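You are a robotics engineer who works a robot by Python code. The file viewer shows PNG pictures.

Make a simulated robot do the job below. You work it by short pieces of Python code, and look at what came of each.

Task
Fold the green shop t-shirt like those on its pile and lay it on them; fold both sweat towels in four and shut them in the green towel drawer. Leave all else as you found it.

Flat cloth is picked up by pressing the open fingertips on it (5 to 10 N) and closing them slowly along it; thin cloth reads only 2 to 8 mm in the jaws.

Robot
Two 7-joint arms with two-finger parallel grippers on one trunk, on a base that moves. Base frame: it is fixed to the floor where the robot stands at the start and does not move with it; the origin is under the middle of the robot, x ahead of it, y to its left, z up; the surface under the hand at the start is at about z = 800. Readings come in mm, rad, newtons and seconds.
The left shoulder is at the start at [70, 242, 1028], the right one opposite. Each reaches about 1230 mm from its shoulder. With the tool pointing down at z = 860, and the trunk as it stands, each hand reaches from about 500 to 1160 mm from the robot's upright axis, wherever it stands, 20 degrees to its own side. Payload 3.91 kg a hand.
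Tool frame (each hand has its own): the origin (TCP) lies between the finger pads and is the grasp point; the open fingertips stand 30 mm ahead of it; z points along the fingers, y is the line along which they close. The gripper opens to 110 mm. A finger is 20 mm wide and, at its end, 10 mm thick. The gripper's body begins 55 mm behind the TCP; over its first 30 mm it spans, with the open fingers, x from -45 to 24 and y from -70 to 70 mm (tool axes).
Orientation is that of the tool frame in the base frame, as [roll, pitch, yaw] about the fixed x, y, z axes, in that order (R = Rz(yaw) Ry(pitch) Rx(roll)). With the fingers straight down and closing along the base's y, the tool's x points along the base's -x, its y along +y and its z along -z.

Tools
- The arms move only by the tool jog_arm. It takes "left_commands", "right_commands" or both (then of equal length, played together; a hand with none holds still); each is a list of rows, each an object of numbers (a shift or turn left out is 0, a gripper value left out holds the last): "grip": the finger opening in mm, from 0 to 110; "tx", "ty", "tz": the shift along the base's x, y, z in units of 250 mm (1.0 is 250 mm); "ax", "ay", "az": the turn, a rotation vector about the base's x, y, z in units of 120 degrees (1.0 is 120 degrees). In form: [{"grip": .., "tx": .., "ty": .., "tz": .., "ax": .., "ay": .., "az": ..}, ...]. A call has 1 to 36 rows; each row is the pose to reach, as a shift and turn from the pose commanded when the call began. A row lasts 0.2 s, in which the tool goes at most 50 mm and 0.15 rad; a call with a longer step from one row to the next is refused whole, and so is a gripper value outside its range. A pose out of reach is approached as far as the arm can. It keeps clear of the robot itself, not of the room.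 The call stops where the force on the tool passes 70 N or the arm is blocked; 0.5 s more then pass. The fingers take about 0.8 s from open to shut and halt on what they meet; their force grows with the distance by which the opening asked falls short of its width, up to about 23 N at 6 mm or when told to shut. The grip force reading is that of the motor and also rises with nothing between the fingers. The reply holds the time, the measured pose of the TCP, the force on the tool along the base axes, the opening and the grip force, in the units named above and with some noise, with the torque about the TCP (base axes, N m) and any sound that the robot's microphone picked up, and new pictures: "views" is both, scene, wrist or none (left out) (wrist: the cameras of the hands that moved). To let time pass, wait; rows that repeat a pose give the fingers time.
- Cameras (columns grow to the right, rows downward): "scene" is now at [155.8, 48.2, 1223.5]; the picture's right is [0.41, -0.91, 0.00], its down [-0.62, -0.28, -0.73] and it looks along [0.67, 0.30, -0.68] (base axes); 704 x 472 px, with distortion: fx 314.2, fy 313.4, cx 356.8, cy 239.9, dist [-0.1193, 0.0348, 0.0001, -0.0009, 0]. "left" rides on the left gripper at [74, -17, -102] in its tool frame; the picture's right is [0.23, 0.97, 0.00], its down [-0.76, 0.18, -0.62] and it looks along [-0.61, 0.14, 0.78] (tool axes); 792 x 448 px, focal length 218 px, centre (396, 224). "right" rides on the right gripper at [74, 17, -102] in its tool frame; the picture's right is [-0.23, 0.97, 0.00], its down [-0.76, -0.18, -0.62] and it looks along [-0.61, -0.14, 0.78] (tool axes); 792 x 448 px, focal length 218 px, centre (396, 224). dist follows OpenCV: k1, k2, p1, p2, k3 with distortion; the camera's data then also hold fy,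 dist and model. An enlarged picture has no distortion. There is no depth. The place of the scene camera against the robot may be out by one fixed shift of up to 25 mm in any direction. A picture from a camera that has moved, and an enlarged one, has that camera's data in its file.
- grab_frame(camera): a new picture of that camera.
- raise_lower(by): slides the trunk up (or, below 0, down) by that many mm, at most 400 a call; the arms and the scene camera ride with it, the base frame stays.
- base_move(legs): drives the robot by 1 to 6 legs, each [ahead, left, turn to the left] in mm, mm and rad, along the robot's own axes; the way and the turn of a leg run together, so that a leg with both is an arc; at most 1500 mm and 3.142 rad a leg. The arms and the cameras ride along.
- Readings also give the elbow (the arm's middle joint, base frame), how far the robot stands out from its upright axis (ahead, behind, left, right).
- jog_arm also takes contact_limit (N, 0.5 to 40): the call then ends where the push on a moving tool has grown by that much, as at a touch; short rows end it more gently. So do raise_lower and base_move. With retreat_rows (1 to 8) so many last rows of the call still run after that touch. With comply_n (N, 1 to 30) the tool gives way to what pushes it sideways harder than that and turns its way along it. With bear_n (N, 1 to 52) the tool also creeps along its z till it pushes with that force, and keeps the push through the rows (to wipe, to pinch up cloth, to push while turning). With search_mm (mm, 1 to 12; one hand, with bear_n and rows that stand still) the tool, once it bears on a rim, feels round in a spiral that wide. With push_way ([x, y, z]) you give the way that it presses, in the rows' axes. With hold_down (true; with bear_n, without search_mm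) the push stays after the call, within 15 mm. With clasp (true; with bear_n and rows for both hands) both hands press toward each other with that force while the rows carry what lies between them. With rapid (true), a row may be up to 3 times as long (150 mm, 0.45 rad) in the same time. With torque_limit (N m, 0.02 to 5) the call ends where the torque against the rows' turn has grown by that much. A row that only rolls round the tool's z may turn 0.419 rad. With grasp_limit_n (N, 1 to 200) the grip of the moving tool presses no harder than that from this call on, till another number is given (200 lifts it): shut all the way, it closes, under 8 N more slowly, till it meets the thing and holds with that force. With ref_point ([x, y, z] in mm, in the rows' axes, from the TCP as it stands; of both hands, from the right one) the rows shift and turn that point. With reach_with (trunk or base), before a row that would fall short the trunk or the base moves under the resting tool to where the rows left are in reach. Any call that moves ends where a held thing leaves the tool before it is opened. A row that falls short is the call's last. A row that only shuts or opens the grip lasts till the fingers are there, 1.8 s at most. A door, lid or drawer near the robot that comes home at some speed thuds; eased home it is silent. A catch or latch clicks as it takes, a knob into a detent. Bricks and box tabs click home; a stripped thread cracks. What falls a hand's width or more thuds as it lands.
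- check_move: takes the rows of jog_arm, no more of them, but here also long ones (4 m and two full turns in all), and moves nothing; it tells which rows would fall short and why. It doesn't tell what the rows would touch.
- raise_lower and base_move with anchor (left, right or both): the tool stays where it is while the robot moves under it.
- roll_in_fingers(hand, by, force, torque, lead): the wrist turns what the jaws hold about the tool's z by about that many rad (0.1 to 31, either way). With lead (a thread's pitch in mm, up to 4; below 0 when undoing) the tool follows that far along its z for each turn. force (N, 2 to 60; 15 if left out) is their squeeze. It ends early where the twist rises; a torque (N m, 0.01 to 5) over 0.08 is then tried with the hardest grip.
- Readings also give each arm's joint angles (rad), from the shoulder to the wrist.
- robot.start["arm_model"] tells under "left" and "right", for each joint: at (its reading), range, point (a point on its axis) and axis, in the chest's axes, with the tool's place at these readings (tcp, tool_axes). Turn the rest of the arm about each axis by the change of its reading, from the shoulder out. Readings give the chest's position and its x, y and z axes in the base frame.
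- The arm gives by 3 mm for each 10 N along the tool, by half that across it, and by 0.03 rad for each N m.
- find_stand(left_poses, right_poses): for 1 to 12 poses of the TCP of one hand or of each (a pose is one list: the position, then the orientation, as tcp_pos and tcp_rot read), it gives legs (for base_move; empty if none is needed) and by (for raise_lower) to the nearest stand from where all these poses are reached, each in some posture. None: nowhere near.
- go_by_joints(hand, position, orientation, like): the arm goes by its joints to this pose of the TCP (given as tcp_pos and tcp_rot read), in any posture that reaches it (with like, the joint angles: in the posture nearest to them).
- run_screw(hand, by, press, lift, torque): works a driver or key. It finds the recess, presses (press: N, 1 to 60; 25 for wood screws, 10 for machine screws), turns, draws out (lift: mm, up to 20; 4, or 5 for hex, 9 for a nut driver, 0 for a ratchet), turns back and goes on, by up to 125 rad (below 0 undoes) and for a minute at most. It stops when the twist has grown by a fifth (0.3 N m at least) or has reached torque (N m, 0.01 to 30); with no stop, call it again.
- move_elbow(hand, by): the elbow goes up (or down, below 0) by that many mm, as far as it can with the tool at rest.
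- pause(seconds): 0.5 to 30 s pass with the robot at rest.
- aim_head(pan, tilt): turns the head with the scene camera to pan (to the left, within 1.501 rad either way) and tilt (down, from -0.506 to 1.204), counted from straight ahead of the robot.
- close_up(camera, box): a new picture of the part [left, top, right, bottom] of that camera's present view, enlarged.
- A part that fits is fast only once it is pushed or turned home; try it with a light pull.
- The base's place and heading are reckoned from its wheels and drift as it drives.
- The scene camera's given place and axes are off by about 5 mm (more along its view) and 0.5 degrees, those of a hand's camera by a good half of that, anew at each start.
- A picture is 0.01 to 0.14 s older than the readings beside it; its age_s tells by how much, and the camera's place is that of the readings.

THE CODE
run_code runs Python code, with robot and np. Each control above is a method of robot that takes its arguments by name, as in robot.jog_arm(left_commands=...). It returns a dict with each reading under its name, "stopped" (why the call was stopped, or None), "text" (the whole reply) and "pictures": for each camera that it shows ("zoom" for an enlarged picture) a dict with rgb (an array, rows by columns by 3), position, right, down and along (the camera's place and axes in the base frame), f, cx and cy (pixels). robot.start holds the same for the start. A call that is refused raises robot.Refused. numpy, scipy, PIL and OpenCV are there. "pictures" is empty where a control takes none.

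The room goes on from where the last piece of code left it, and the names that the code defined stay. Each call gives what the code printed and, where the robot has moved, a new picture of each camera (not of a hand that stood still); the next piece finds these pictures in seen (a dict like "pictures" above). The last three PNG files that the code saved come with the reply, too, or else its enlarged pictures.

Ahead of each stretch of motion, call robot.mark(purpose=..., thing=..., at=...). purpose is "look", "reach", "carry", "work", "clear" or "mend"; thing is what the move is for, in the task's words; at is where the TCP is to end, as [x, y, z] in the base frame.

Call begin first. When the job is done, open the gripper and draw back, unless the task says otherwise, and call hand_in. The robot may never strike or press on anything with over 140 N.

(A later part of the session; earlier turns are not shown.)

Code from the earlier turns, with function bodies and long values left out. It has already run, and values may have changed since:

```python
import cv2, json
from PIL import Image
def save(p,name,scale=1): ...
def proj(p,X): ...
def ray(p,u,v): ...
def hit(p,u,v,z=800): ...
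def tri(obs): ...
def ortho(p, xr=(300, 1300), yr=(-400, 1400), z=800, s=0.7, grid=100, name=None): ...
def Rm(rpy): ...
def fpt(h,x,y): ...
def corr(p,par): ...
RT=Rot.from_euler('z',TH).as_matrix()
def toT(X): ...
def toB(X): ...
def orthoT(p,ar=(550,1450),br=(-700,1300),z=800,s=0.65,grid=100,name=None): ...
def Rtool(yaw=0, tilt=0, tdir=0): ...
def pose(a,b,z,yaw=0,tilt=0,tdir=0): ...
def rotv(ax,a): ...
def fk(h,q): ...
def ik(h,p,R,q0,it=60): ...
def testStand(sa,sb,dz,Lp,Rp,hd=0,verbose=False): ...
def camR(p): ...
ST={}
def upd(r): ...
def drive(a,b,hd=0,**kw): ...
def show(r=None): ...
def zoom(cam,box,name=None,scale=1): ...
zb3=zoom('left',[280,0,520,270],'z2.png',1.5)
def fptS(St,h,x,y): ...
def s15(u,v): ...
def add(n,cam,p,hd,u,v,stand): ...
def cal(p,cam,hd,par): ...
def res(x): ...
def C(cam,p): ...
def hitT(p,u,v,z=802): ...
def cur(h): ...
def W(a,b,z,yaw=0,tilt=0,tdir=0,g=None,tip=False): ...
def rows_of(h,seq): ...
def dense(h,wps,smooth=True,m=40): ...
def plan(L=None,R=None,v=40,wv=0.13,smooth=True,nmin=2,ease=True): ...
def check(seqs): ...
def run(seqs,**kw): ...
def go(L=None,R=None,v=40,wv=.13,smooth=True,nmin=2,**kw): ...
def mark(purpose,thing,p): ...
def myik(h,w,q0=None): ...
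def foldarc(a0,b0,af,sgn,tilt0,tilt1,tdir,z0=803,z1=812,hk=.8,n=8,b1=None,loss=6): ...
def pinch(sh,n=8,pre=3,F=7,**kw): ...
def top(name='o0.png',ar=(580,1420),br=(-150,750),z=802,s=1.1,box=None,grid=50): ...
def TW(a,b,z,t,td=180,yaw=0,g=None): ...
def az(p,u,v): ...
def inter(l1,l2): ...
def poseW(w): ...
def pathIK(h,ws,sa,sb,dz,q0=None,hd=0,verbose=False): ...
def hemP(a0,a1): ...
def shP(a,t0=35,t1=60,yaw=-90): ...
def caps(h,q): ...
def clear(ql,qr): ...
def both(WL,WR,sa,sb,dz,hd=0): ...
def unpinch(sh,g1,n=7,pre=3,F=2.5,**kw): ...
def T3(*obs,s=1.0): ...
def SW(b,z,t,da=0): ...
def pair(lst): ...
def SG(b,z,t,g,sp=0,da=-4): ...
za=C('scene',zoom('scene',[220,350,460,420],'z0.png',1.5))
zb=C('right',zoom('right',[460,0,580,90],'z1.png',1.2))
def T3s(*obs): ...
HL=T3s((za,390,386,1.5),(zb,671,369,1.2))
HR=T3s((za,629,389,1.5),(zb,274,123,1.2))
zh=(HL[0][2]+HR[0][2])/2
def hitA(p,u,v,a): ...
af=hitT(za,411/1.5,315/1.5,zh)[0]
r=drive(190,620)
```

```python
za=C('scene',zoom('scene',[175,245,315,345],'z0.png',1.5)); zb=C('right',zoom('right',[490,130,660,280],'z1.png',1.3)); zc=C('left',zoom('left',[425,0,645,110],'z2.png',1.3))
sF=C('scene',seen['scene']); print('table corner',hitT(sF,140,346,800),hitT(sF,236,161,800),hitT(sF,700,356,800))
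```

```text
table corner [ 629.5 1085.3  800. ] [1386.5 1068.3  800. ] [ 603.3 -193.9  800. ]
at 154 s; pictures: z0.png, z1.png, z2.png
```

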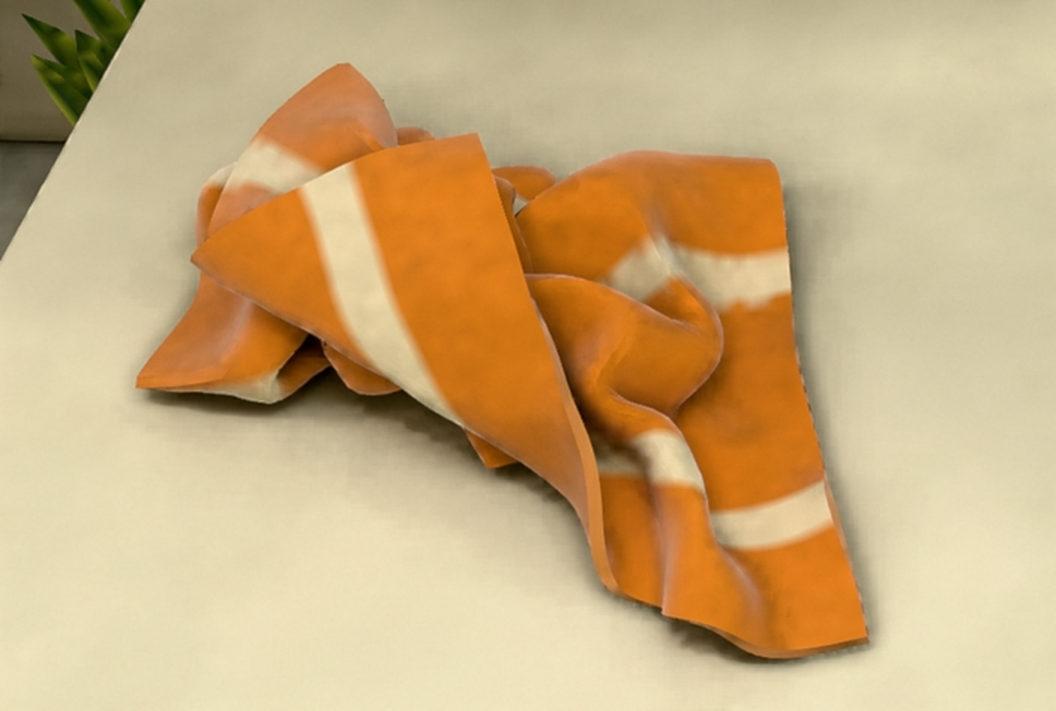

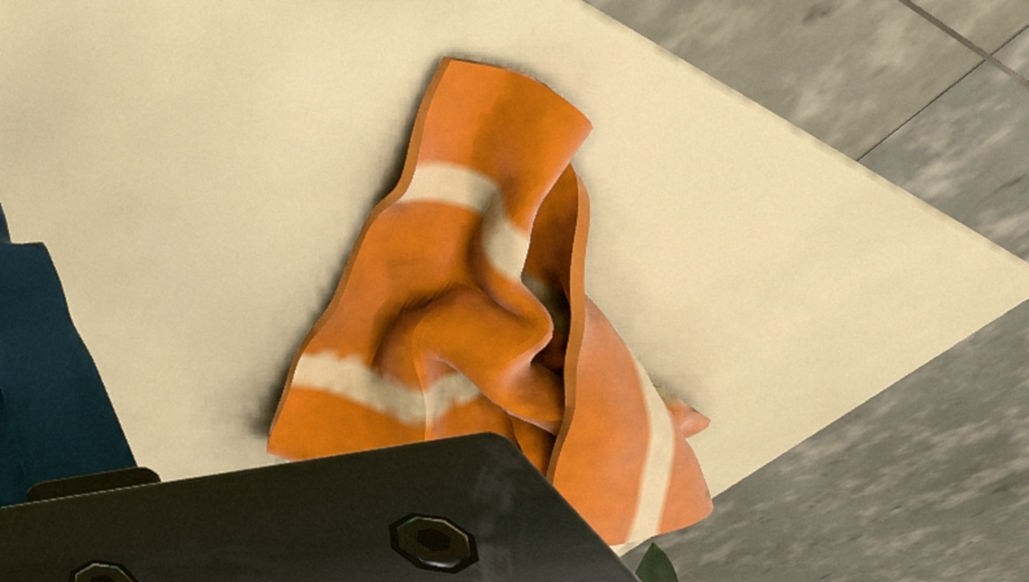

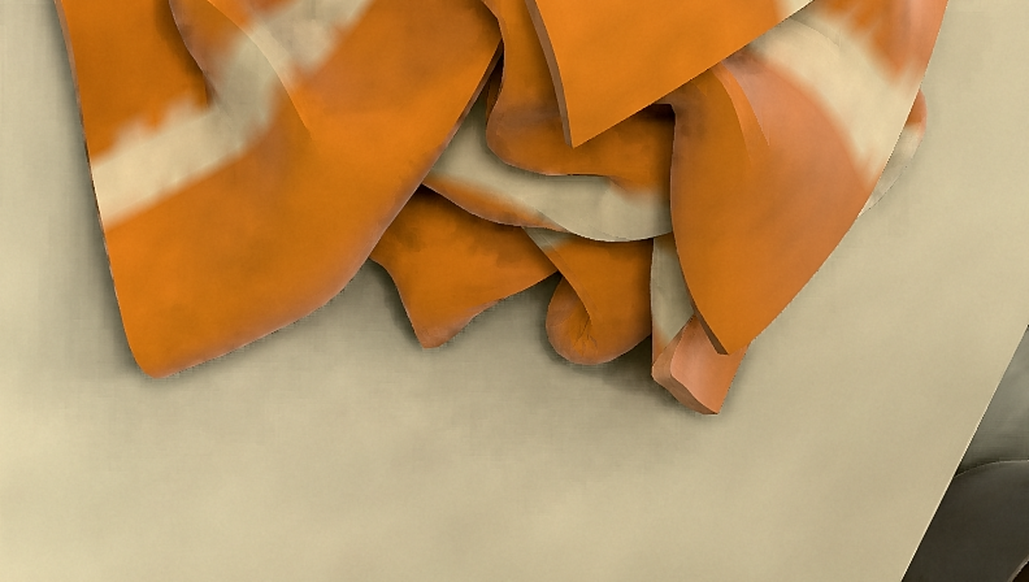

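```python
O3=C('left',zb3)  # earlier picture from above (other stand)
print('C1',T3s((za,866,636,1.5),(zb,450,58,1.3)))
print('C2',T3s((za,478,134,1.5),(zc,575,146,1.3)),T3s((za,478,134,1.5),(O3,523,303,1.5)))
print('fold corner of flap',T3s((za,192,258,1.5),(zb,712,510,1.3)),T3s((za,192,258,1.5),(O3,652,270,1.5)))
print('ridge end',T3s((za,665,612,1.5),(zb,592,127,1.3)))
print('far fold',T3s((za,775,160,1.5),(zb,268,453,1.3),(zc,150,376,1.3)))
print('other corner?',T3s((za,345,64,1.5),(zc,724,353,1.3)))
print('stripe at edge',T3s((za,352,162,1.5),(zb,628,543,1.3)),T3s((za,352,162,1.5),(O3,572,292,1.5)))
def epi(p1,pts1,s1,p2,pts2,s2):
    # match a polyline in picture 1 against a polyline in picture 2
    P2=np.array(pts2,float); t=np.linspace(0,len(P2)-1,200); Q=np.stack([np.interp(t,np.arange(len(P2)),P2[:,i]) for i in(0,1)],1)
    out=[]
    for u,v in pts1:
        rs=[tri([(p1,u/s1,v/s1),(p2,a/s2,b/s2)]) for a,b in Q]
        def err(X,a,b): return np.linalg.norm(proj(p2,X)-np.array([a,b])/s2)
        es=[err(X,a,b) for (X,e),(a,b) in zip(rs,Q)]; i=int(np.argmin(es)); out.append(toT(rs[i][0])); print((u,v),out[-1],round(es[i],1))
    return np.array(out)
E=epi(za,[(612,585),(596,520),(585,440),(560,360),(530,285),(505,210)],1.5,zb,[(570,165),(583,195),(580,260),(576,300),(572,360),(568,420),(552,480)],1.3)
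```

```text
C1 (array([659.4, 743. , 805.7]), [0.5, 0.5])
C2 (array([805.7, 888.2, 880. ]), [0.5, 0.5]) (array([811.5, 895.9, 868.2]), [4.1, 4.1])
fold corner of flap (array([769. , 979.2, 861.1]), [2.4, 2.4]) (array([771.4, 986.8, 850.8]), [3.2, 3.2])
ridge end (array([659.2, 804.2, 819.8]), [1.3, 1.3])
far fold (array([845.8, 805.9, 818.3]), [2.6, 0.9, 1.8])
other corner? (array([855.2, 954.9, 858.1]), [1.1, 1.1])
stripe at edge (array([788.9, 923.9, 885.1]), [0.2, 0.2]) (array([793.6, 930.9, 876. ]), [2.9, 2.9])
(612, 585) [676.4 828.4 806.8] 0.2
(596, 520) [690.2 832.8 823.9] 0.1
(585, 440) [709.2 836.9 841.3] 0.3
(560, 360) [730.5 846.9 855.2] 0.1
(530, 285) [751.9 859.3 867.1] 0.1
(505, 210) [776.4 871.9 875.3] 0.1
at 154 s; pictures: none, as the robot has not moved
```

```python
from scipy.spatial import cKDTree
def handpts(h,w):
    pts=[]
    def box(x,y,z,st=9):
        g=np.meshgrid(*[np.linspace(a,b,max(2,int((b-a)/st)+1)) for a,b in(x,y,z)]); pts.append(np.stack([k.ravel() for k in g],1))
    g=(w[2] if w[2] is not None else 20)/2
    box((-45,24),(-68,68),(-85,-55)); box((-45,30),(-60,60),(-125,-85)); box((-42,42),(-42,42),(-235,-125),14)
    box((-10,10),(g,g+10),(-55,30)); box((-10,10),(-g-10,-g),(-55,30))
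    cy=-17 if h=='left' else 17; box((58,105),(cy-22,cy+22),(-135,-88))
    return w[0]+np.concatenate(pts)@(RT.T@w[1].as_matrix()).T
def gap(wl,wr): return round(float(cKDTree(handpts('left',wl)).query(handpts('right',wr))[0].min()))
n=np.array([np.cos(np.radians(117)),np.sin(np.radians(117)),0]); E0=np.array([793.5,881.5,874])
wl=TW(*(E0+27*n),55,117,-153,g=40); wl0=TW(*(E0-25*n+[0,0,5]),55,117,-153,g=40)
print((RT.T@wl[1].as_matrix()).round(2))
for nm,wr in dict(A=TW(695,765,804,0,0,102,g=50),Aup=TW(695,765,850,0,0,102,g=50),B=TW(677,783,804,0,0,12,g=50),D=TW(682,768,804,0,0,51,g=50)).items():
    print(nm,gap(wl,wr),gap(wl0,wr),both([wl0,wl],[wr,wr],185,619,220))
print(handpts('left',wl0)[:,2].min())
```

```text
[[ 0.89  0.26 -0.37]
 [ 0.45 -0.51  0.73]
 [ 0.   -0.82 -0.57]]
A 21 35 [(0, 0, 30), (0, 0, 15)]
Aup 18 27 [(0, 0, 23), (0, 0, 10)]
B 50 64 [(0, 0, 68), (0, 0, 49)]
D 37 38 [(0, 0, 54), (0, 0, 48)]
854.4254386713302
at 154 s; pictures: none, as the robot has not moved
```

```python
def mingap(sq):
    ls=sq.get('left') or [cur('left')]*len(sq['right']); rs=sq.get('right') or [cur('right')]*len(ls)
    return min(gap(a,b) for a,b in zip(ls,rs))
sq=plan(L=[TW(860,820,1010,25,117,-90,g=44),TW(*(E0-38*n+[0,0,35]),55,117,-153,g=40)],R=[TW(695,640,950,0,0,70,g=50),TW(696,762,845,0,0,98,g=50)],v=38)
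print(mingap(sq),len(sq['left'])); r=check(sq)
mark('reach','orange sweat towel, two corners',wl)
r=run(sq); show(r)
zc=C('left',zoom('left',[250,40,560,260],'z0.png',1.3)); zb=C('right',zoom('right',[250,60,560,280],'z1.png',1.3))
```

```text
35 22
every row is in reach
["left joints allow a turn about the tool's z of: [1.571, -4.363]", "right joints allow a turn about the tool's z of: [3.142, -3.142]"]
left T [821.9 824.6 926.2] F [-1.4  1.2 -0.2] w 40.6 gf 0.0 q [1.75, 0.47, -2.21, 1.86, 1.77, -1.93, -1.36] elb [ 745.  1081.9 1317. ]
right T [696.3 761.4 874.5] F [ 0.  -0.2 -0.1] w 48.3 gf 0.0 q [1.39, 0.26, -1.77, 2.05, 1.29, -1.44, 0.12] elb [ 777.3  274.2 1148. ]
robot [185.5 618.5] 0.004 chest z 1250.8 t 159.2
at 159 s; pictures: scene, right, left, z0.png, z1.png
```

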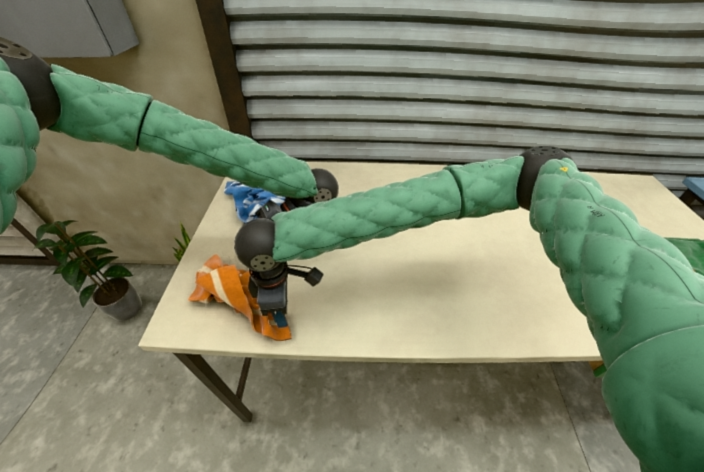

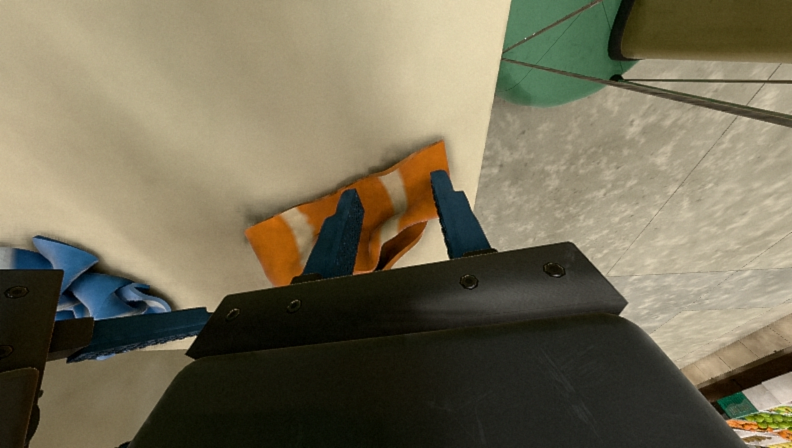

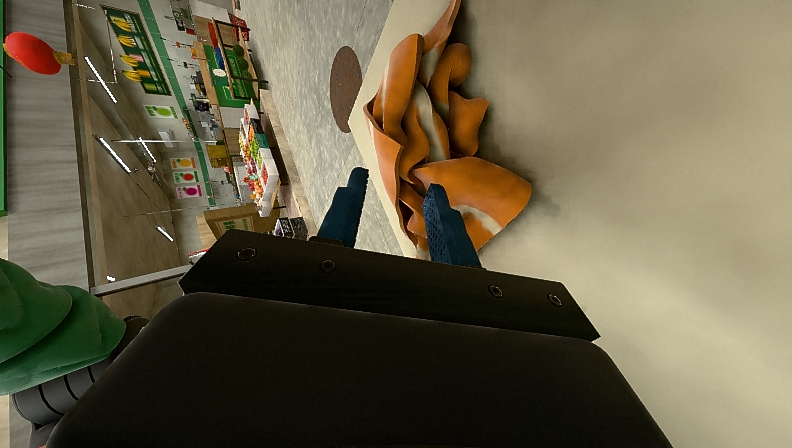

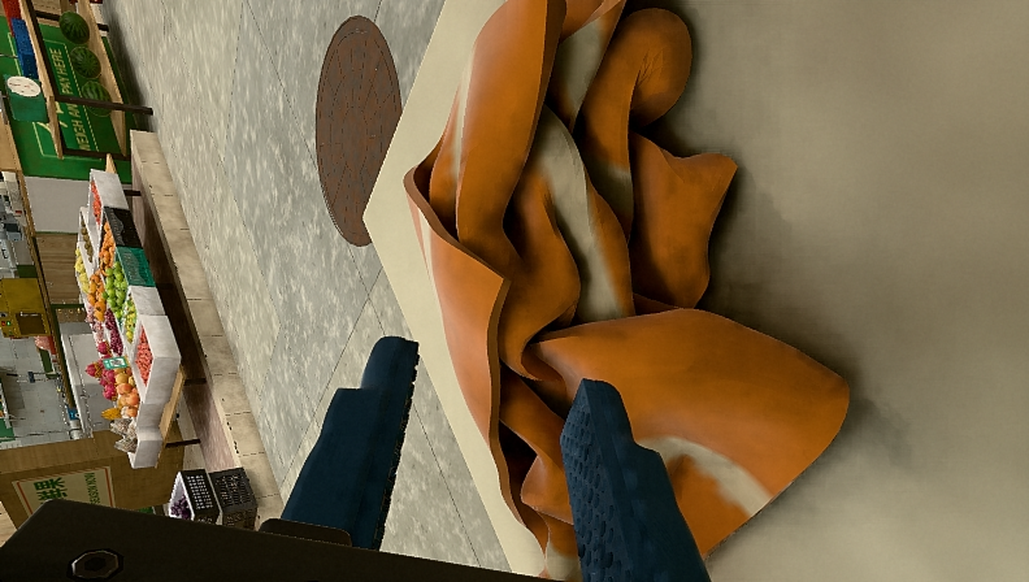

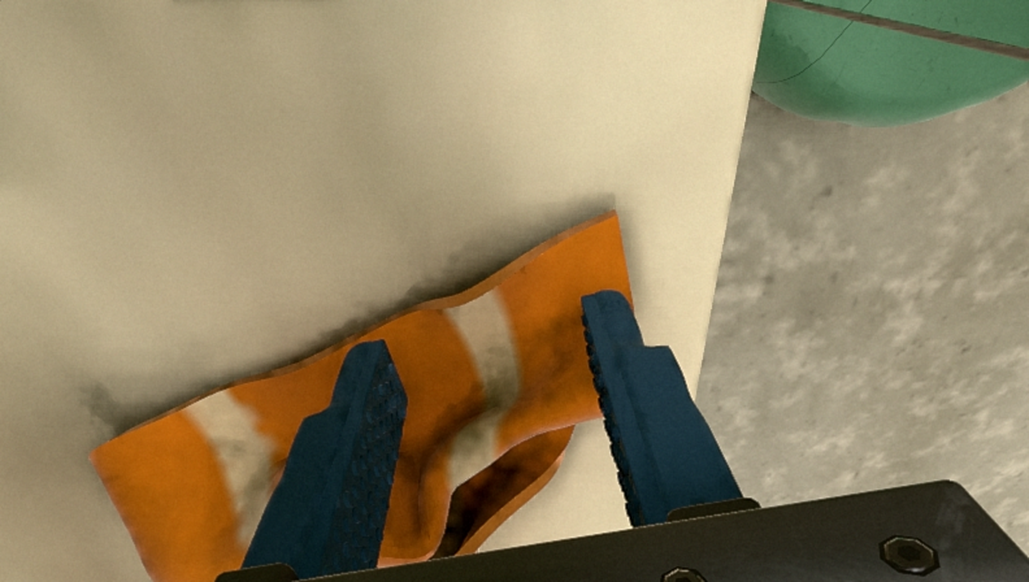

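```python
print('C2',T3s((za,478,134,1.5),(zc,502,279,1.3)),'C1',T3s((za,866,636,1.5),(zb,615,212,1.3)),hitT(zb,615/1.3,212/1.3,806))
print('stripe',T3s((za,352,162,1.5),(zc,428,215,1.3)))
print('long edge',T3s((za,826,480,1.5),(zb,495,287,1.3)),T3s((za,833,525,1.5),(zb,497,283,1.3)))
def drawF(p,w,name,s=1.3,im=None):
    if im is None: im=np.array(Image.fromarray(p['rgb']).resize((int(p['rgb'].shape[1]*s),int(p['rgb'].shape[0]*s)),Image.LANCZOS))
    R=w[1].as_matrix(); c=toB(w[0]); g=(w[2] or 0)/2
    for sg,col in((1,(255,0,0)),(-1,(0,255,255))):
        q=np.array([c+R@np.array(x) for x in[(-10,sg*g,0),(-10,sg*g,30),(10,sg*g,30),(10,sg*g,0),(10,sg*g,30),(10,sg*(g+10),30),(-10,sg*(g+10),30),(-10,sg*g,30)]])
        cv2.polylines(im,[(proj(p,q)*s).astype(np.int32)],False,col,1,cv2.LINE_AA)
    Image.fromarray(im).save(name); return im
drawF(zc,wl,'z0.png'); drawF(zb,TW(696,764,804,0,0,98,g=50),'z1.png'); drawF(za,wl,'z2.png',1.5)
```

```text
C2 (array([805.2, 888.6, 881.3]), [1.5, 1.5]) C1 (array([658.3, 742.3, 808.5]), [0.5, 0.5]) [657.8 742.6 806. ]
stripe (array([790.8, 926.8, 884.7]), [2.5, 2.5])
long edge (array([694.9, 752.7, 837.7]), [4.8, 4.8]) (array([693.5, 757.3, 815.4]), [0.7, 0.7])
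at 159 s; pictures: z0.png, z1.png, z2.png
```

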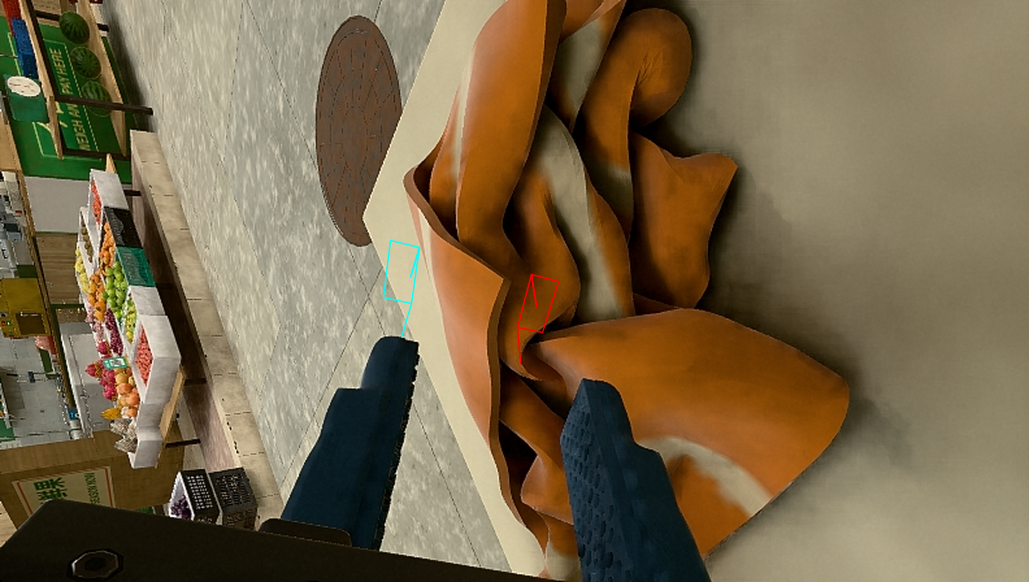

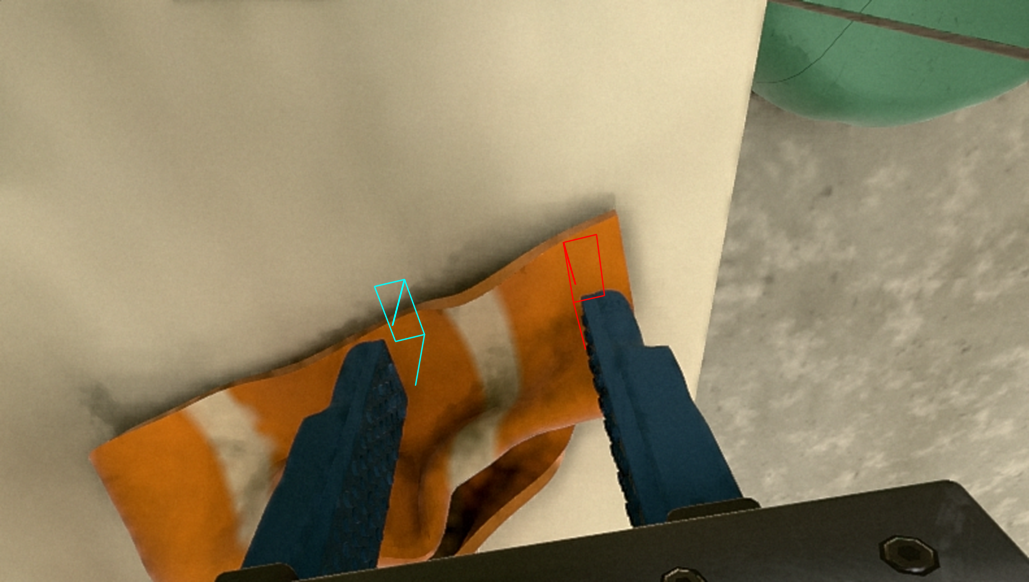

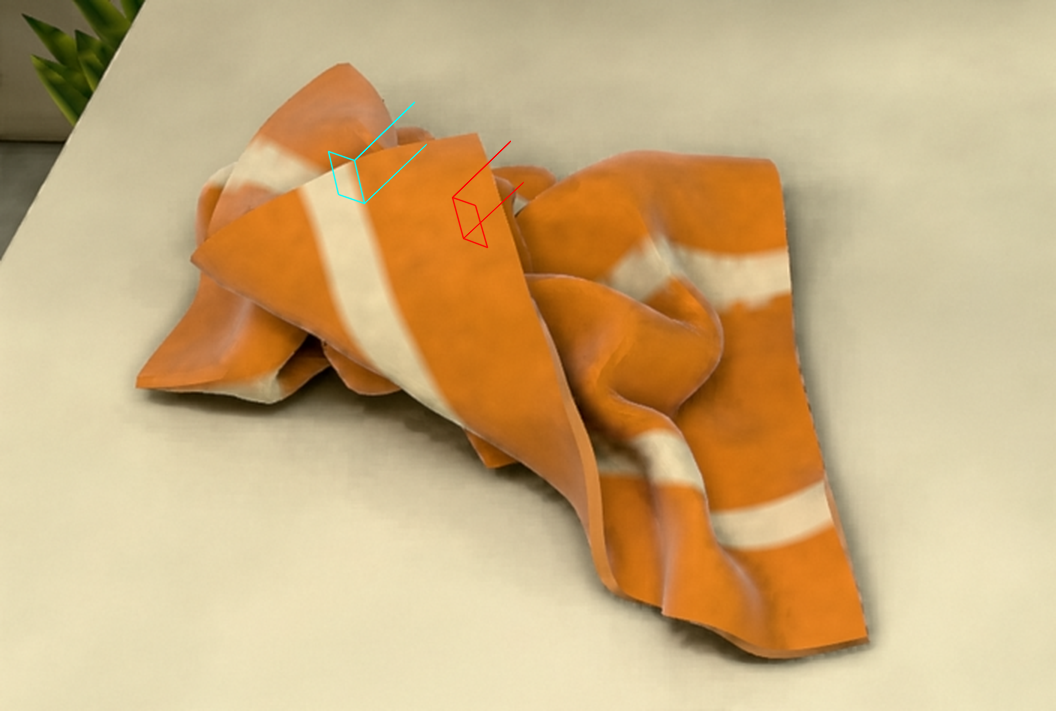

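```python
E0=np.array([793.5,882,876])
wl=TW(*(E0+22*n),55,117,-153,g=36); wr=TW(694,769,812,0,0,106,g=48)
sq=plan(L=[TW(*(E0-22*n+[0,0,6]),55,117,-153,g=36),wl],R=[TW(694,767,828,0,0,103,g=48),wr],v=16)
print(mingap(sq)); assert mingap(sq)>10
r=run(sq); show(r)
zc=C('left',zoom('left',[300,90,520,240],'z0.png',1.2))
```

```text
23
["left joints allow a turn about the tool's z of: [1.571, -4.363]", "right joints allow a turn about the tool's z of: [3.316, -2.967]"]
left T [794.4 879.3 893.2] F [-1.4  0.9 -0.2] w 37.8 gf 0.0 q [1.73, 0.56, -2.27, 1.92, 1.69, -1.89, -1.37] elb [ 725.9 1123.7 1303. ]
right T [693.3 767.9 842.4] F [-0.2 -0.3 -0.1] w 48.3 gf 0.0 q [1.36, 0.25, -1.81, 2.02, 1.25, -1.4, -0.02] elb [ 775.3  281.2 1133. ]
robot [185.5 618.5] 0.004 chest z 1251.0 t 161.1
at 161 s; pictures: scene, right, left, z0.png
```

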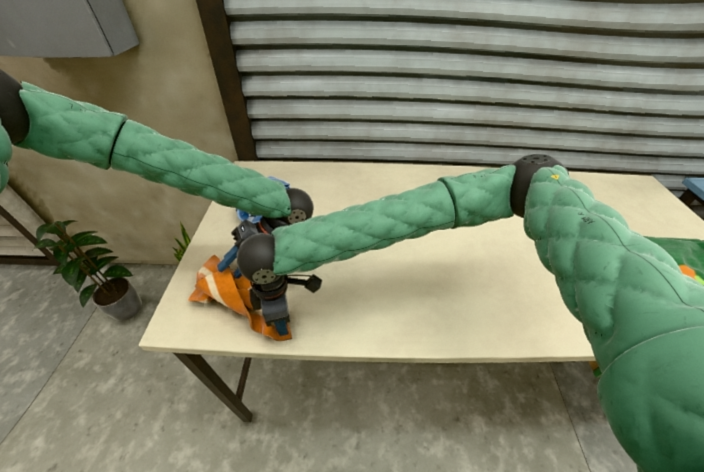

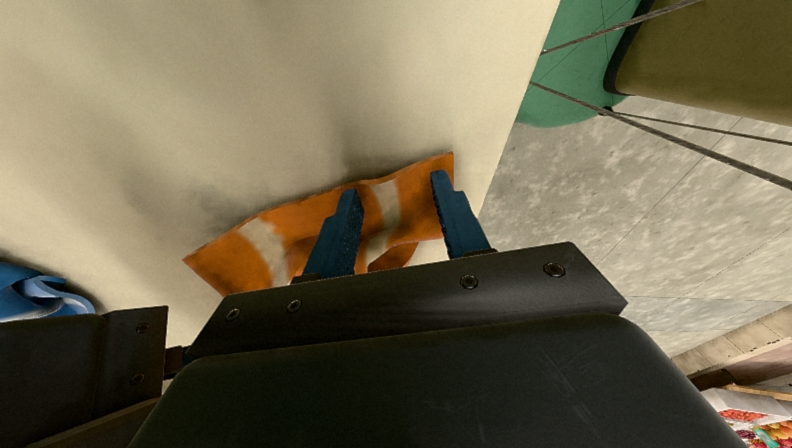

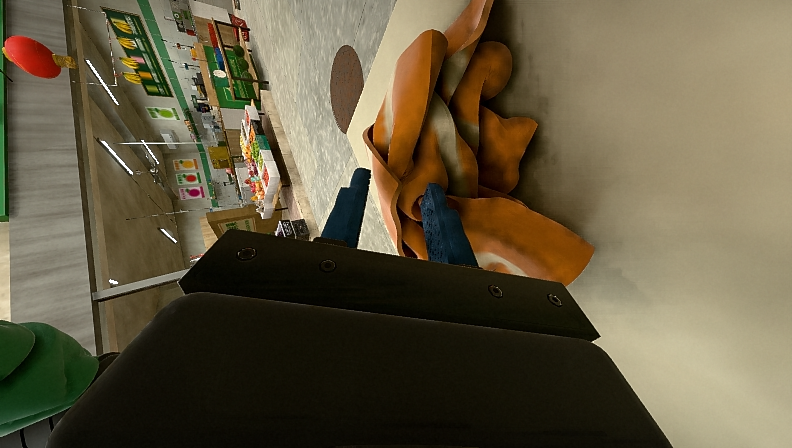

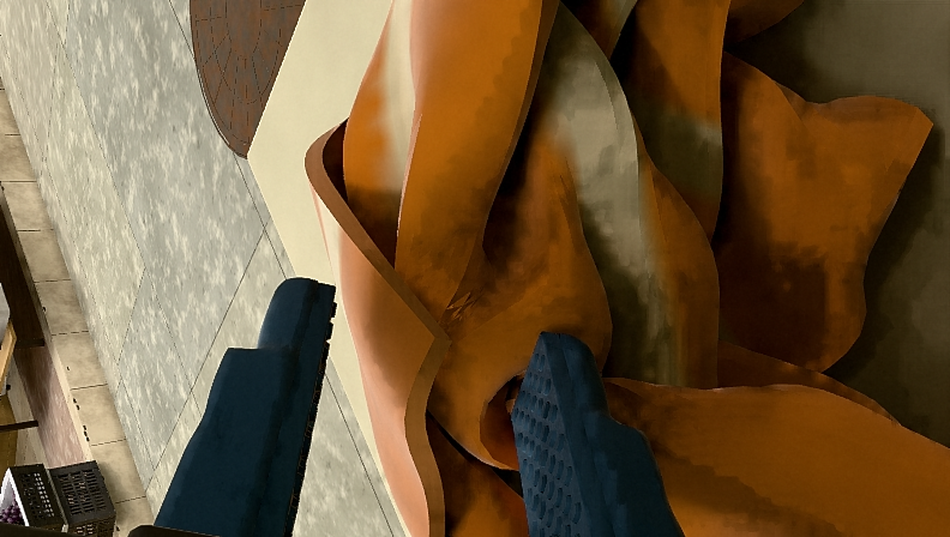

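```python
zo=dict(C('left',zoom('left',[250,40,560,260]))); zo['position']=zo['position']+toB(np.array([821.9,824.6,926.2])-toT(ST['left_tcp_pos']))
print('C2',T3s((zo,502,279,1.3),(zc,447,339,1.2)))
print('loop end',T3s((zo,527,376,1.3),(zc,505,468,1.2)))
print('crease',T3s((zo,512,268,1.3),(zc,465,303,1.2)))
print('flank',T3s((zo,580,290,1.3),(zc,610,335,1.2)))
p,R,g=cur('left'); M=RT.T@R.as_matrix()
for y in (19,29):
  for x in(-10,10): print('lower tip',x,y,(p+M@np.array([x,y,30])).round(1))
zd=zoom('left',[370,150,450,230],'z1.png',1.2)
```

```text
C2 (array([790.4, 901.5, 872.1]), [3.6, 3.6])
loop end (array([744.6, 886.6, 836.2]), [1.4, 1.4])
crease (array([779.4, 915.3, 853.6]), [3.5, 3.5])
flank (array([784.5, 900. , 826.1]), [0.5, 0.5])
lower tip -10 19 [779.1 886.8 860.5]
lower tip 10 19 [796.9 895.9 860.3]
lower tip -10 29 [781.6 881.6 852.3]
lower tip 10 29 [799.4 890.7 852.1]
at 161 s; pictures: z1.png
```

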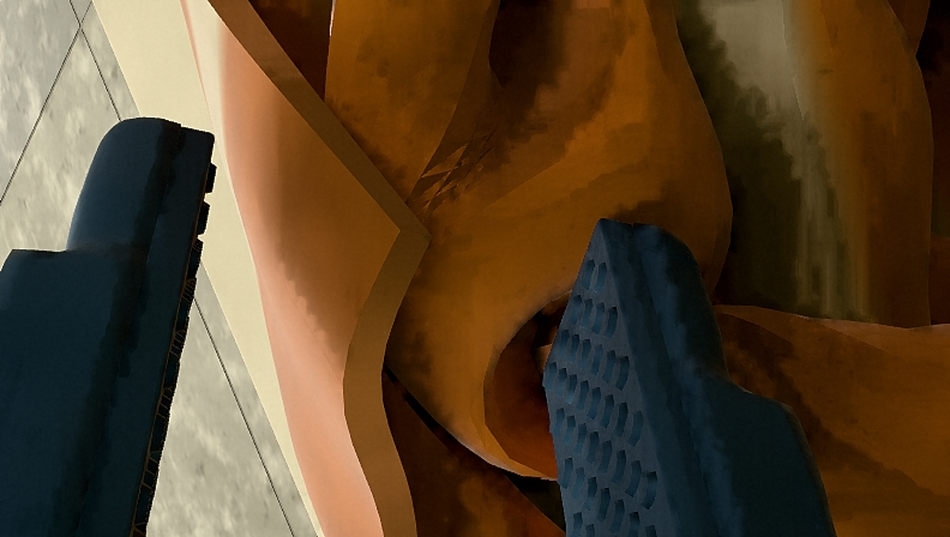

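```python
zd=C('left',zd)
def inTool(h,X): 
    p,R,g=cur(h); return ((np.asarray(X)-p)@(RT.T@R.as_matrix())).round(1)
def hitToolX(h,cam,u,v,x):
    p,R,g=cur(h); Mb=R.as_matrix(); o=(cam['position']-toB(p))@Mb; d=ray(cam,u,v)@Mb; return (o+d*(x-o[0])/d[0]).round(1)
print('expected',inTool('left',[805.5,888.4,881]),proj(zd,toB([805.5,888.4,881]))*1.2)
for x in (10,14,20): print(x,hitToolX('left',zd,400/1.2,232/1.2,x))
for x in (-10,0): print('edge',x,hitToolX('left',zd,347/1.2,370/1.2,x),hitToolX('left',zd,365/1.2,480/1.2,x))
print('tip',hitToolX('left',zd,600/1.2,220/1.2,10),hitToolX('left',zd,213/1.2,133/1.2,10))
```

```text
expected [14.1  8.1  9.4] [524.16684178 276.64227075]
10 [10.  -2.  20.6]
14 [14. -3. 13.]
20 [20.  -4.5  1.6]
edge -10 [-10.   -2.9  26.1] [-10.   -0.7   8. ]
edge 0 [ 0.  -4.7 10.9] [ 0.  -2.8 -5.1]
tip [10.  19.1 32. ] [ 10.  -21.   32.9]
at 161 s; pictures: none, as the robot has not moved
```

```python
def grip(h,g,n=1,**kw):
    p,R,g0=cur(h); return run({h:[(p,R,g0+(g-g0)*(i+1)/n) for i in range(n)]+[(p,R,g)]},**kw)
mark('work','orange sweat towel: take two corners',wl)
r=grip('left',0,n=3)
r=pinch({'right':(0,0)},pre=4,F=7,n=8); show(r)
z=zoom('left',[300,90,520,240],'z0.png');z=zoom('right',[300,90,520,240],'z1.png')
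```

```text
["left joints allow a turn about the tool's z of: [1.571, -4.363]"]
["right joints allow a turn about the tool's z of: [3.316, -2.967]"]
left T [794.6 879.8 893. ] F [-1.2  1.  -0.4] w 3.5 gf 4.0 q [1.73, 0.56, -2.27, 1.91, 1.69, -1.89, -1.37] elb [ 725.9 1123.7 1302. ]
right T [693.9 769.  833.8] F [ 0.  -0.9  6.6] w 6.7 gf 6.5 q [1.35, 0.24, -1.82, 2.01, 1.24, -1.4, -0.02] elb [ 774.   283.7 1127. ]
robot [185.5 618.5] 0.004 chest z 1251.1 t 177.1
at 177 s; pictures: scene, right, left, z0.png, z1.png
```

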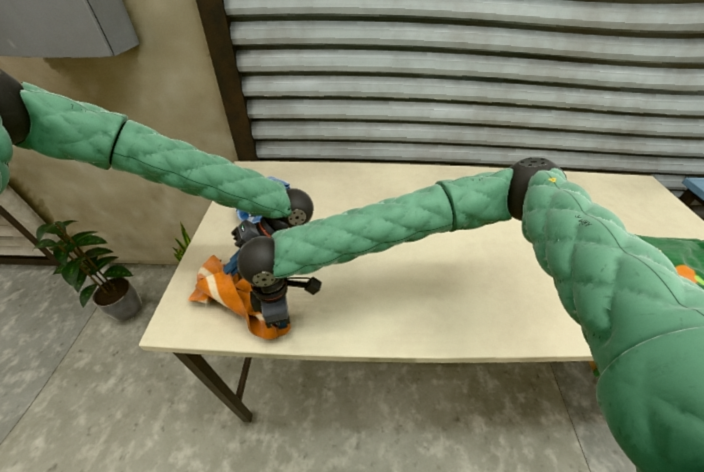

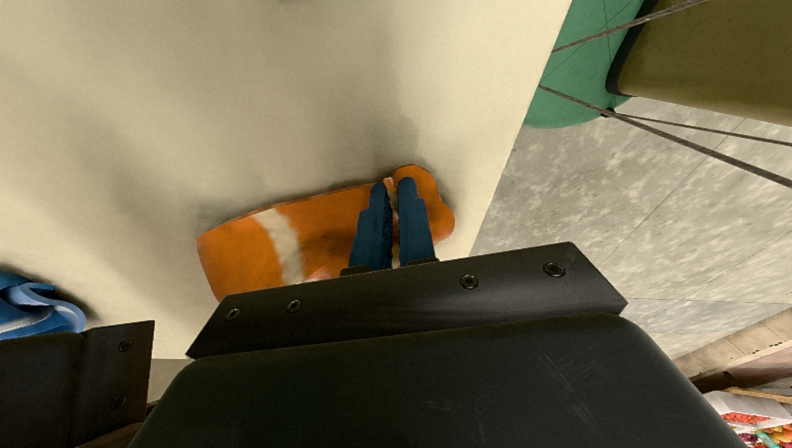

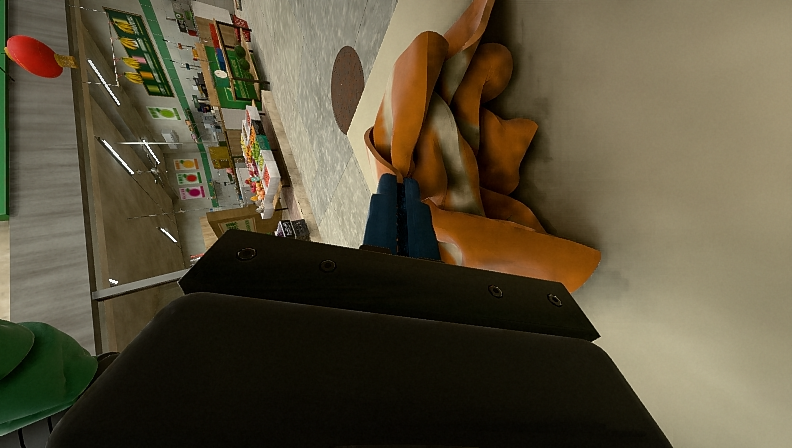

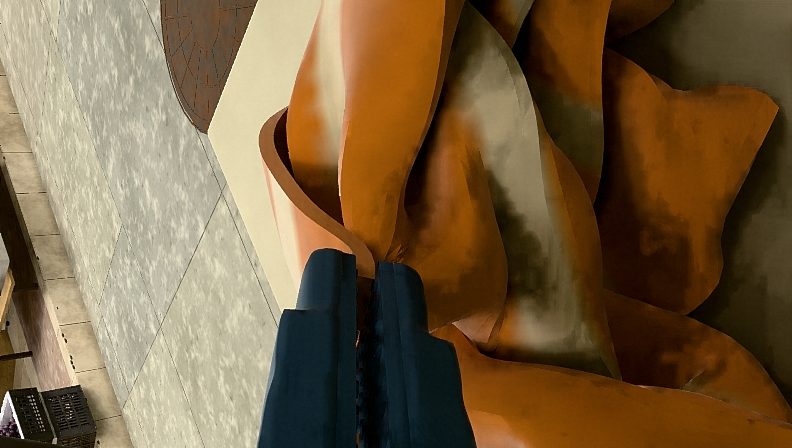

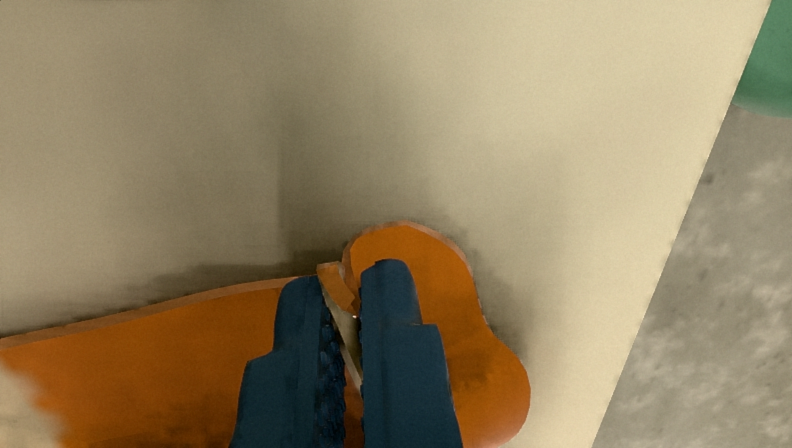

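```python
sq=plan(L=[TW(782,885,960,40,115,-140),TW(790,810,1150,15,100,-112),TW(800,730,1380,0,90,-90)],R=[TW(700,730,885,0,0,104),TW(750,610,1095,0,0,97),TW(800,505,1335,0,0,90)],v=40)
print(mingap(sq),len(sq['left'])); r=check(sq)
print([round(float(np.linalg.norm(a[0]-b[0]))) for a,b in zip(sq['left'],sq['right'])])
```

```text
24 18
every row is in reach
[162, 165, 171, 179, 183, 187, 190, 194, 198, 203, 207, 211, 215, 219, 223, 226, 228, 229]
at 177 s; pictures: scene
```

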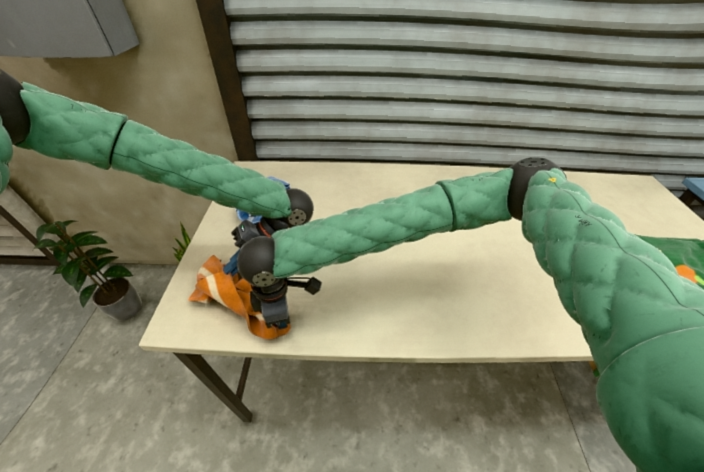

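```python
mark('carry','orange sweat towel: lift and spread',TW(800,730,1380,0,90,-90))
r=run(sq); show(r)
```

```text
["left joints allow a turn about the tool's z of: [2.793, -3.84]", "right joints allow a turn about the tool's z of: [3.84, -2.793]"]
left T [ 799.2  729.6 1410.2] F [-0.3 -0.1 -0.2] w 3.5 gf 4.3 q [2.3, 0.7, -1.74, 1.93, 2.18, -1.67, -0.36] elb [ 583.9 1182.  1537. ]
right T [ 799.   504.2 1361.5] F [-0.2 -0.6 -0.3] w 6.1 gf 4.9 q [1.97, 0.73, -1.42, 2.0, 2.02, -1.81, -0.22] elb [ 645.    42.6 1422. ]
robot [185.5 618.5] 0.004 chest z 1249.1 t 181.8
at 182 s; pictures: scene, right, left
```

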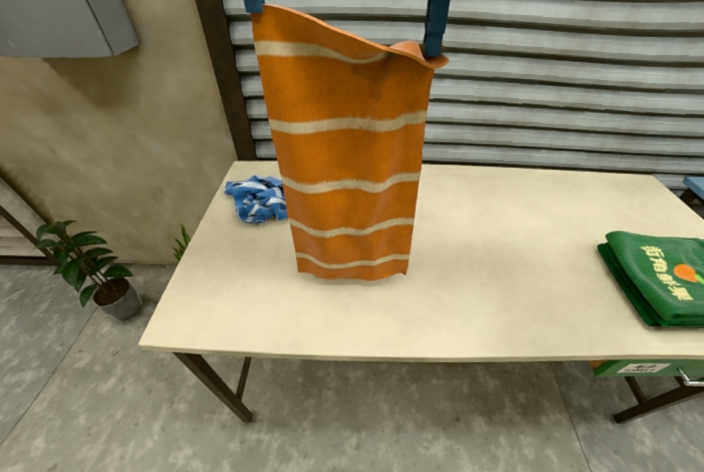

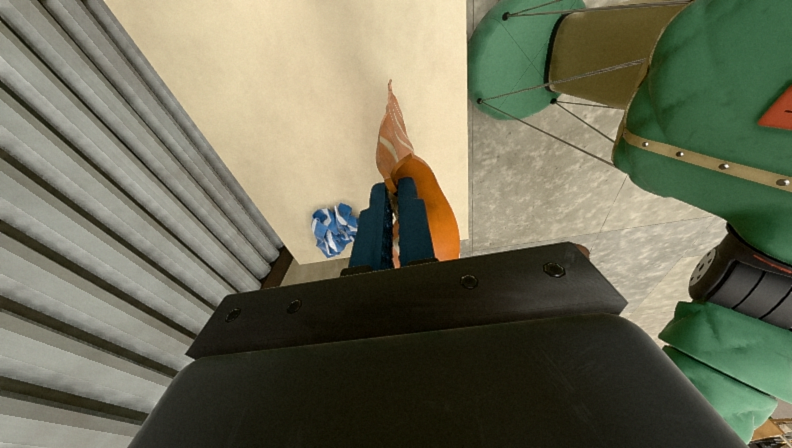

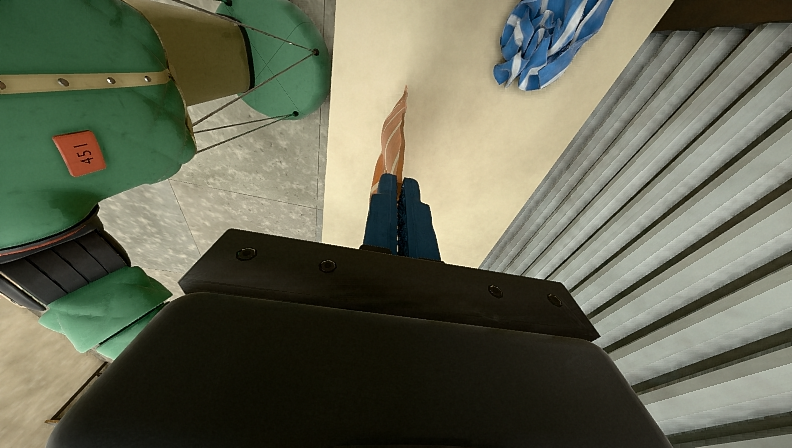

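```python
def front(p,a=800,br=(420,820),zr=(780,1420),s=1.3,name='f0.png'):
    W_=int((br[1]-br[0])*s);H=int((zr[1]-zr[0])*s)
    bs=br[1]-(np.arange(W_)+.5)/s; zs_=zr[1]-(np.arange(H)+.5)/s
    Bb,Z=np.meshgrid(bs,zs_); uv=proj(p,np.stack([np.full_like(Z,a),Bb,Z],-1)@RT.T).astype(np.float32)
    im=np.ascontiguousarray(cv2.remap(p['rgb'],uv[...,0],uv[...,1],cv2.INTER_CUBIC)); ov=im.copy()
    for z in range(int(np.ceil(zr[0]/50))*50,zr[1]+1,50):
        r_=int((zr[1]-z)*s); cv2.line(ov,(0,r_),(W_,r_),(255,0,255),1); [cv2.putText(k,str(z),(2,r_-2),0,.4,(255,0,0),1) for k in(im,ov)]
    for b in range(int(np.ceil(br[0]/50))*50,br[1]+1,50):
        c=int((br[1]-b)*s); cv2.line(ov,(c,0),(c,H),(255,0,255),1); [cv2.putText(k,str(b),(c+2,12),0,.4,(255,0,0),1) for k in(im,ov)]
    Image.fromarray(cv2.addWeighted(im,.7,ov,.3,0)).save(name)
sF=C('scene',seen['scene']); front(sF)
pr=C('right',seen['right']); pl=C('left',seen['left'])
print('bottom right',T3((sF,406,274),(pr,390,80)),'bottom left',T3((sF,298,271),(pl,407,86)))
z=zoom('scene',[230,0,470,130],'z0.png',1.3)
```

```text
bottom right (array([807.8, 481.8, 847. ]), [1.1, 1.1]) bottom left (array([825.4, 742.6, 834. ]), [2.2, 2.2])
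at 184 s; pictures: f0.png, z0.png
```

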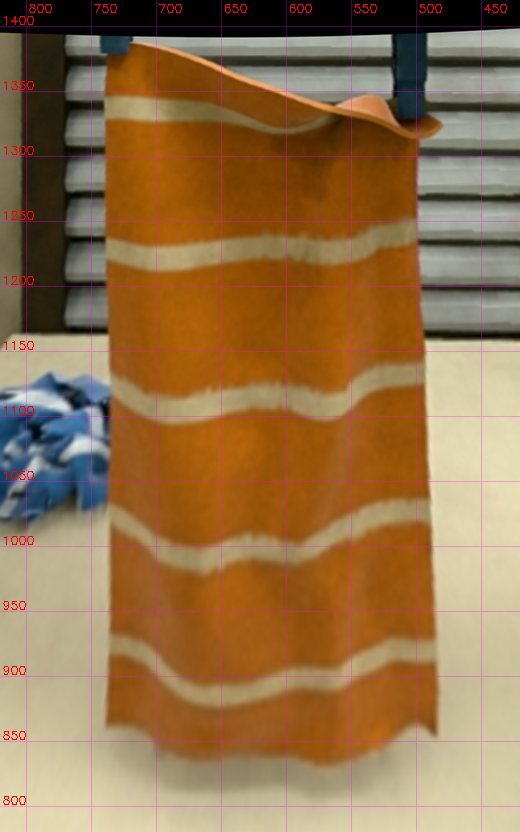

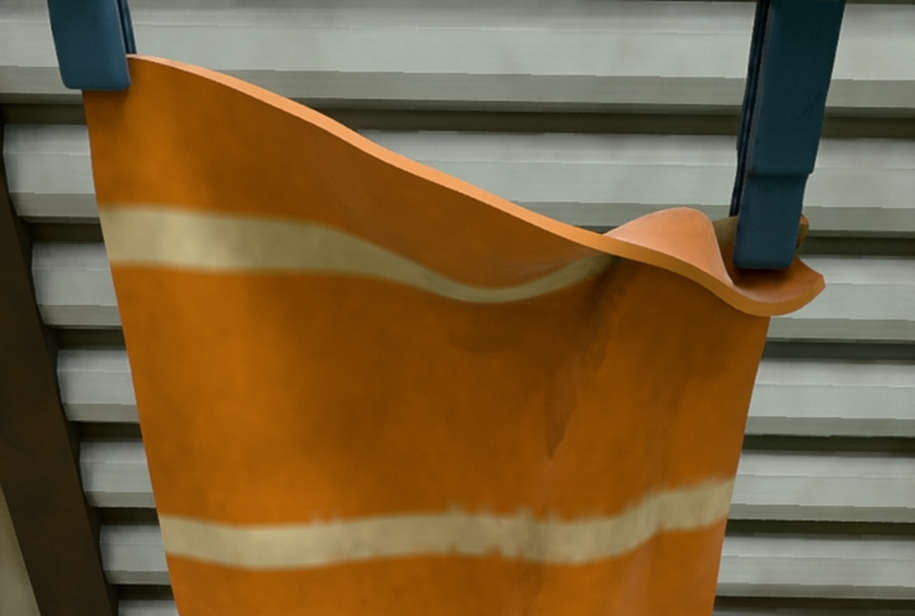

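```python
mark('carry','orange sweat towel: lay out on the table',TW(1050,362,1030,0,90,-90))
r=drive(186,240); show(r)
bc=240
def LP(a,h,t=0,sep=246,off=(0,55),gl=None,gr=None,db=0):
    # a,h: place of the left fingertips (h over the table); right fingertips sit lower by off
    return TW(a,bc+db+sep/2,800+h,t,0,-90,g=gl),TW(a-off[0],bc+db-sep/2,800+h-off[1],0,0,90,g=gr)
def pr2(lst):
    l=[LP(*x) for x in lst]; return dict(L=[x[0] for x in l],R=[x[1] for x in l])
kw=pr2([(720,580),(665,560)])
sq1=plan(**kw,v=30)
ph1=[(760,505),(870,425),(975,325),(1050,235)]
r=check({'left':kw['L']+pr2(ph1)['L'],'right':kw['R']+pr2(ph1)['R']})
```

```text
left T [ 799.8  345.6 1410.5] F [-0.1 -0.5 -0.4] w 3.5 gf 3.9 q [2.3, 0.7, -1.74, 1.94, 2.18, -1.67, -0.36] elb [ 586.3  804.1 1535. ]
right T [ 799.1  119.8 1361.8] F [ 0.  -0.3 -0.8] w 6.1 gf 4.9 q [1.98, 0.73, -1.42, 2.0, 2.02, -1.81, -0.22] elb [ 644.  -336.3 1423. ]
robot [184.1 241.6] -0.006 chest z 1249.1 t 186.8
every row is in reach
at 187 s; pictures: scene, right, left
```

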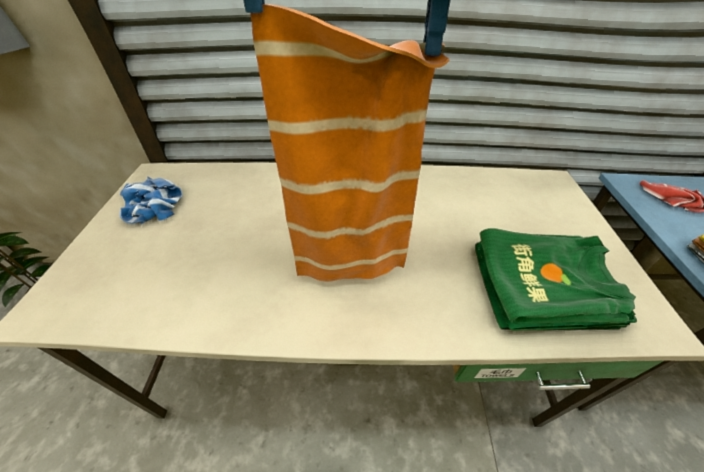

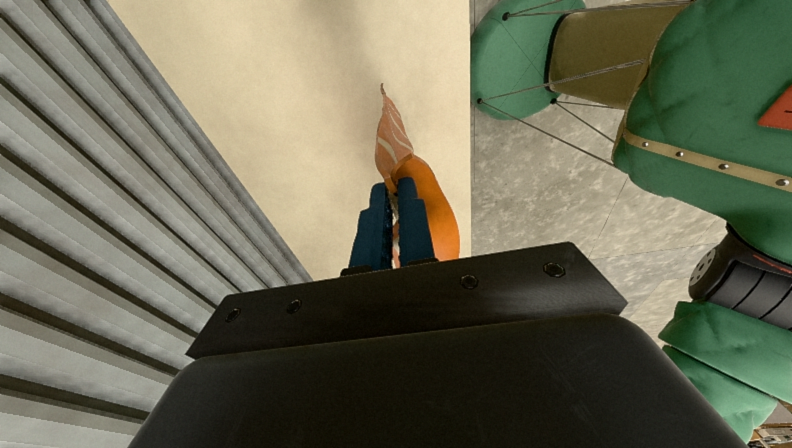

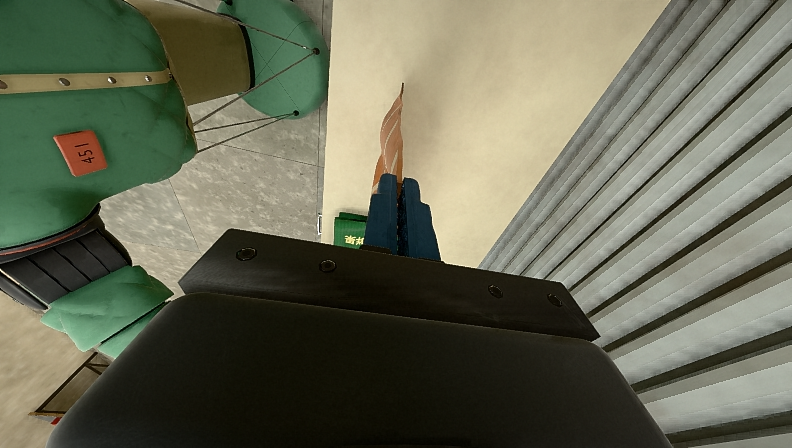

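```python
r=go(**pr2([(745,578),(705,560),(790,500),(900,420),(1005,322),(1085,238)]),v=32); show(r)
zz=top('o1.png',ar=(640,1200),br=(20,460),s=1.5,z=804)
```

```text
["left joints allow a turn about the tool's z of: [2.269, -3.84]", "right joints allow a turn about the tool's z of: [3.665, -2.269]"]
left T [1086.8  364.3 1066.8] F [-0.5 -1.1 -0.5] w 3.5 gf 4.1 q [1.83, 0.52, -1.94, 1.46, 1.82, -1.36, -0.7] elb [ 731.1  718.7 1362. ]
right T [1085.7  118.5 1012.5] F [0.1 0.7 0. ] w 6.4 gf 5.1 q [1.57, 0.54, -1.64, 1.45, 1.57, -1.5, -0.66] elb [ 735.4 -251.2 1248. ]
robot [185.3 239.9] -0.006 chest z 1249.3 t 194.7
at 195 s; pictures: scene, right, left, o1.png
```

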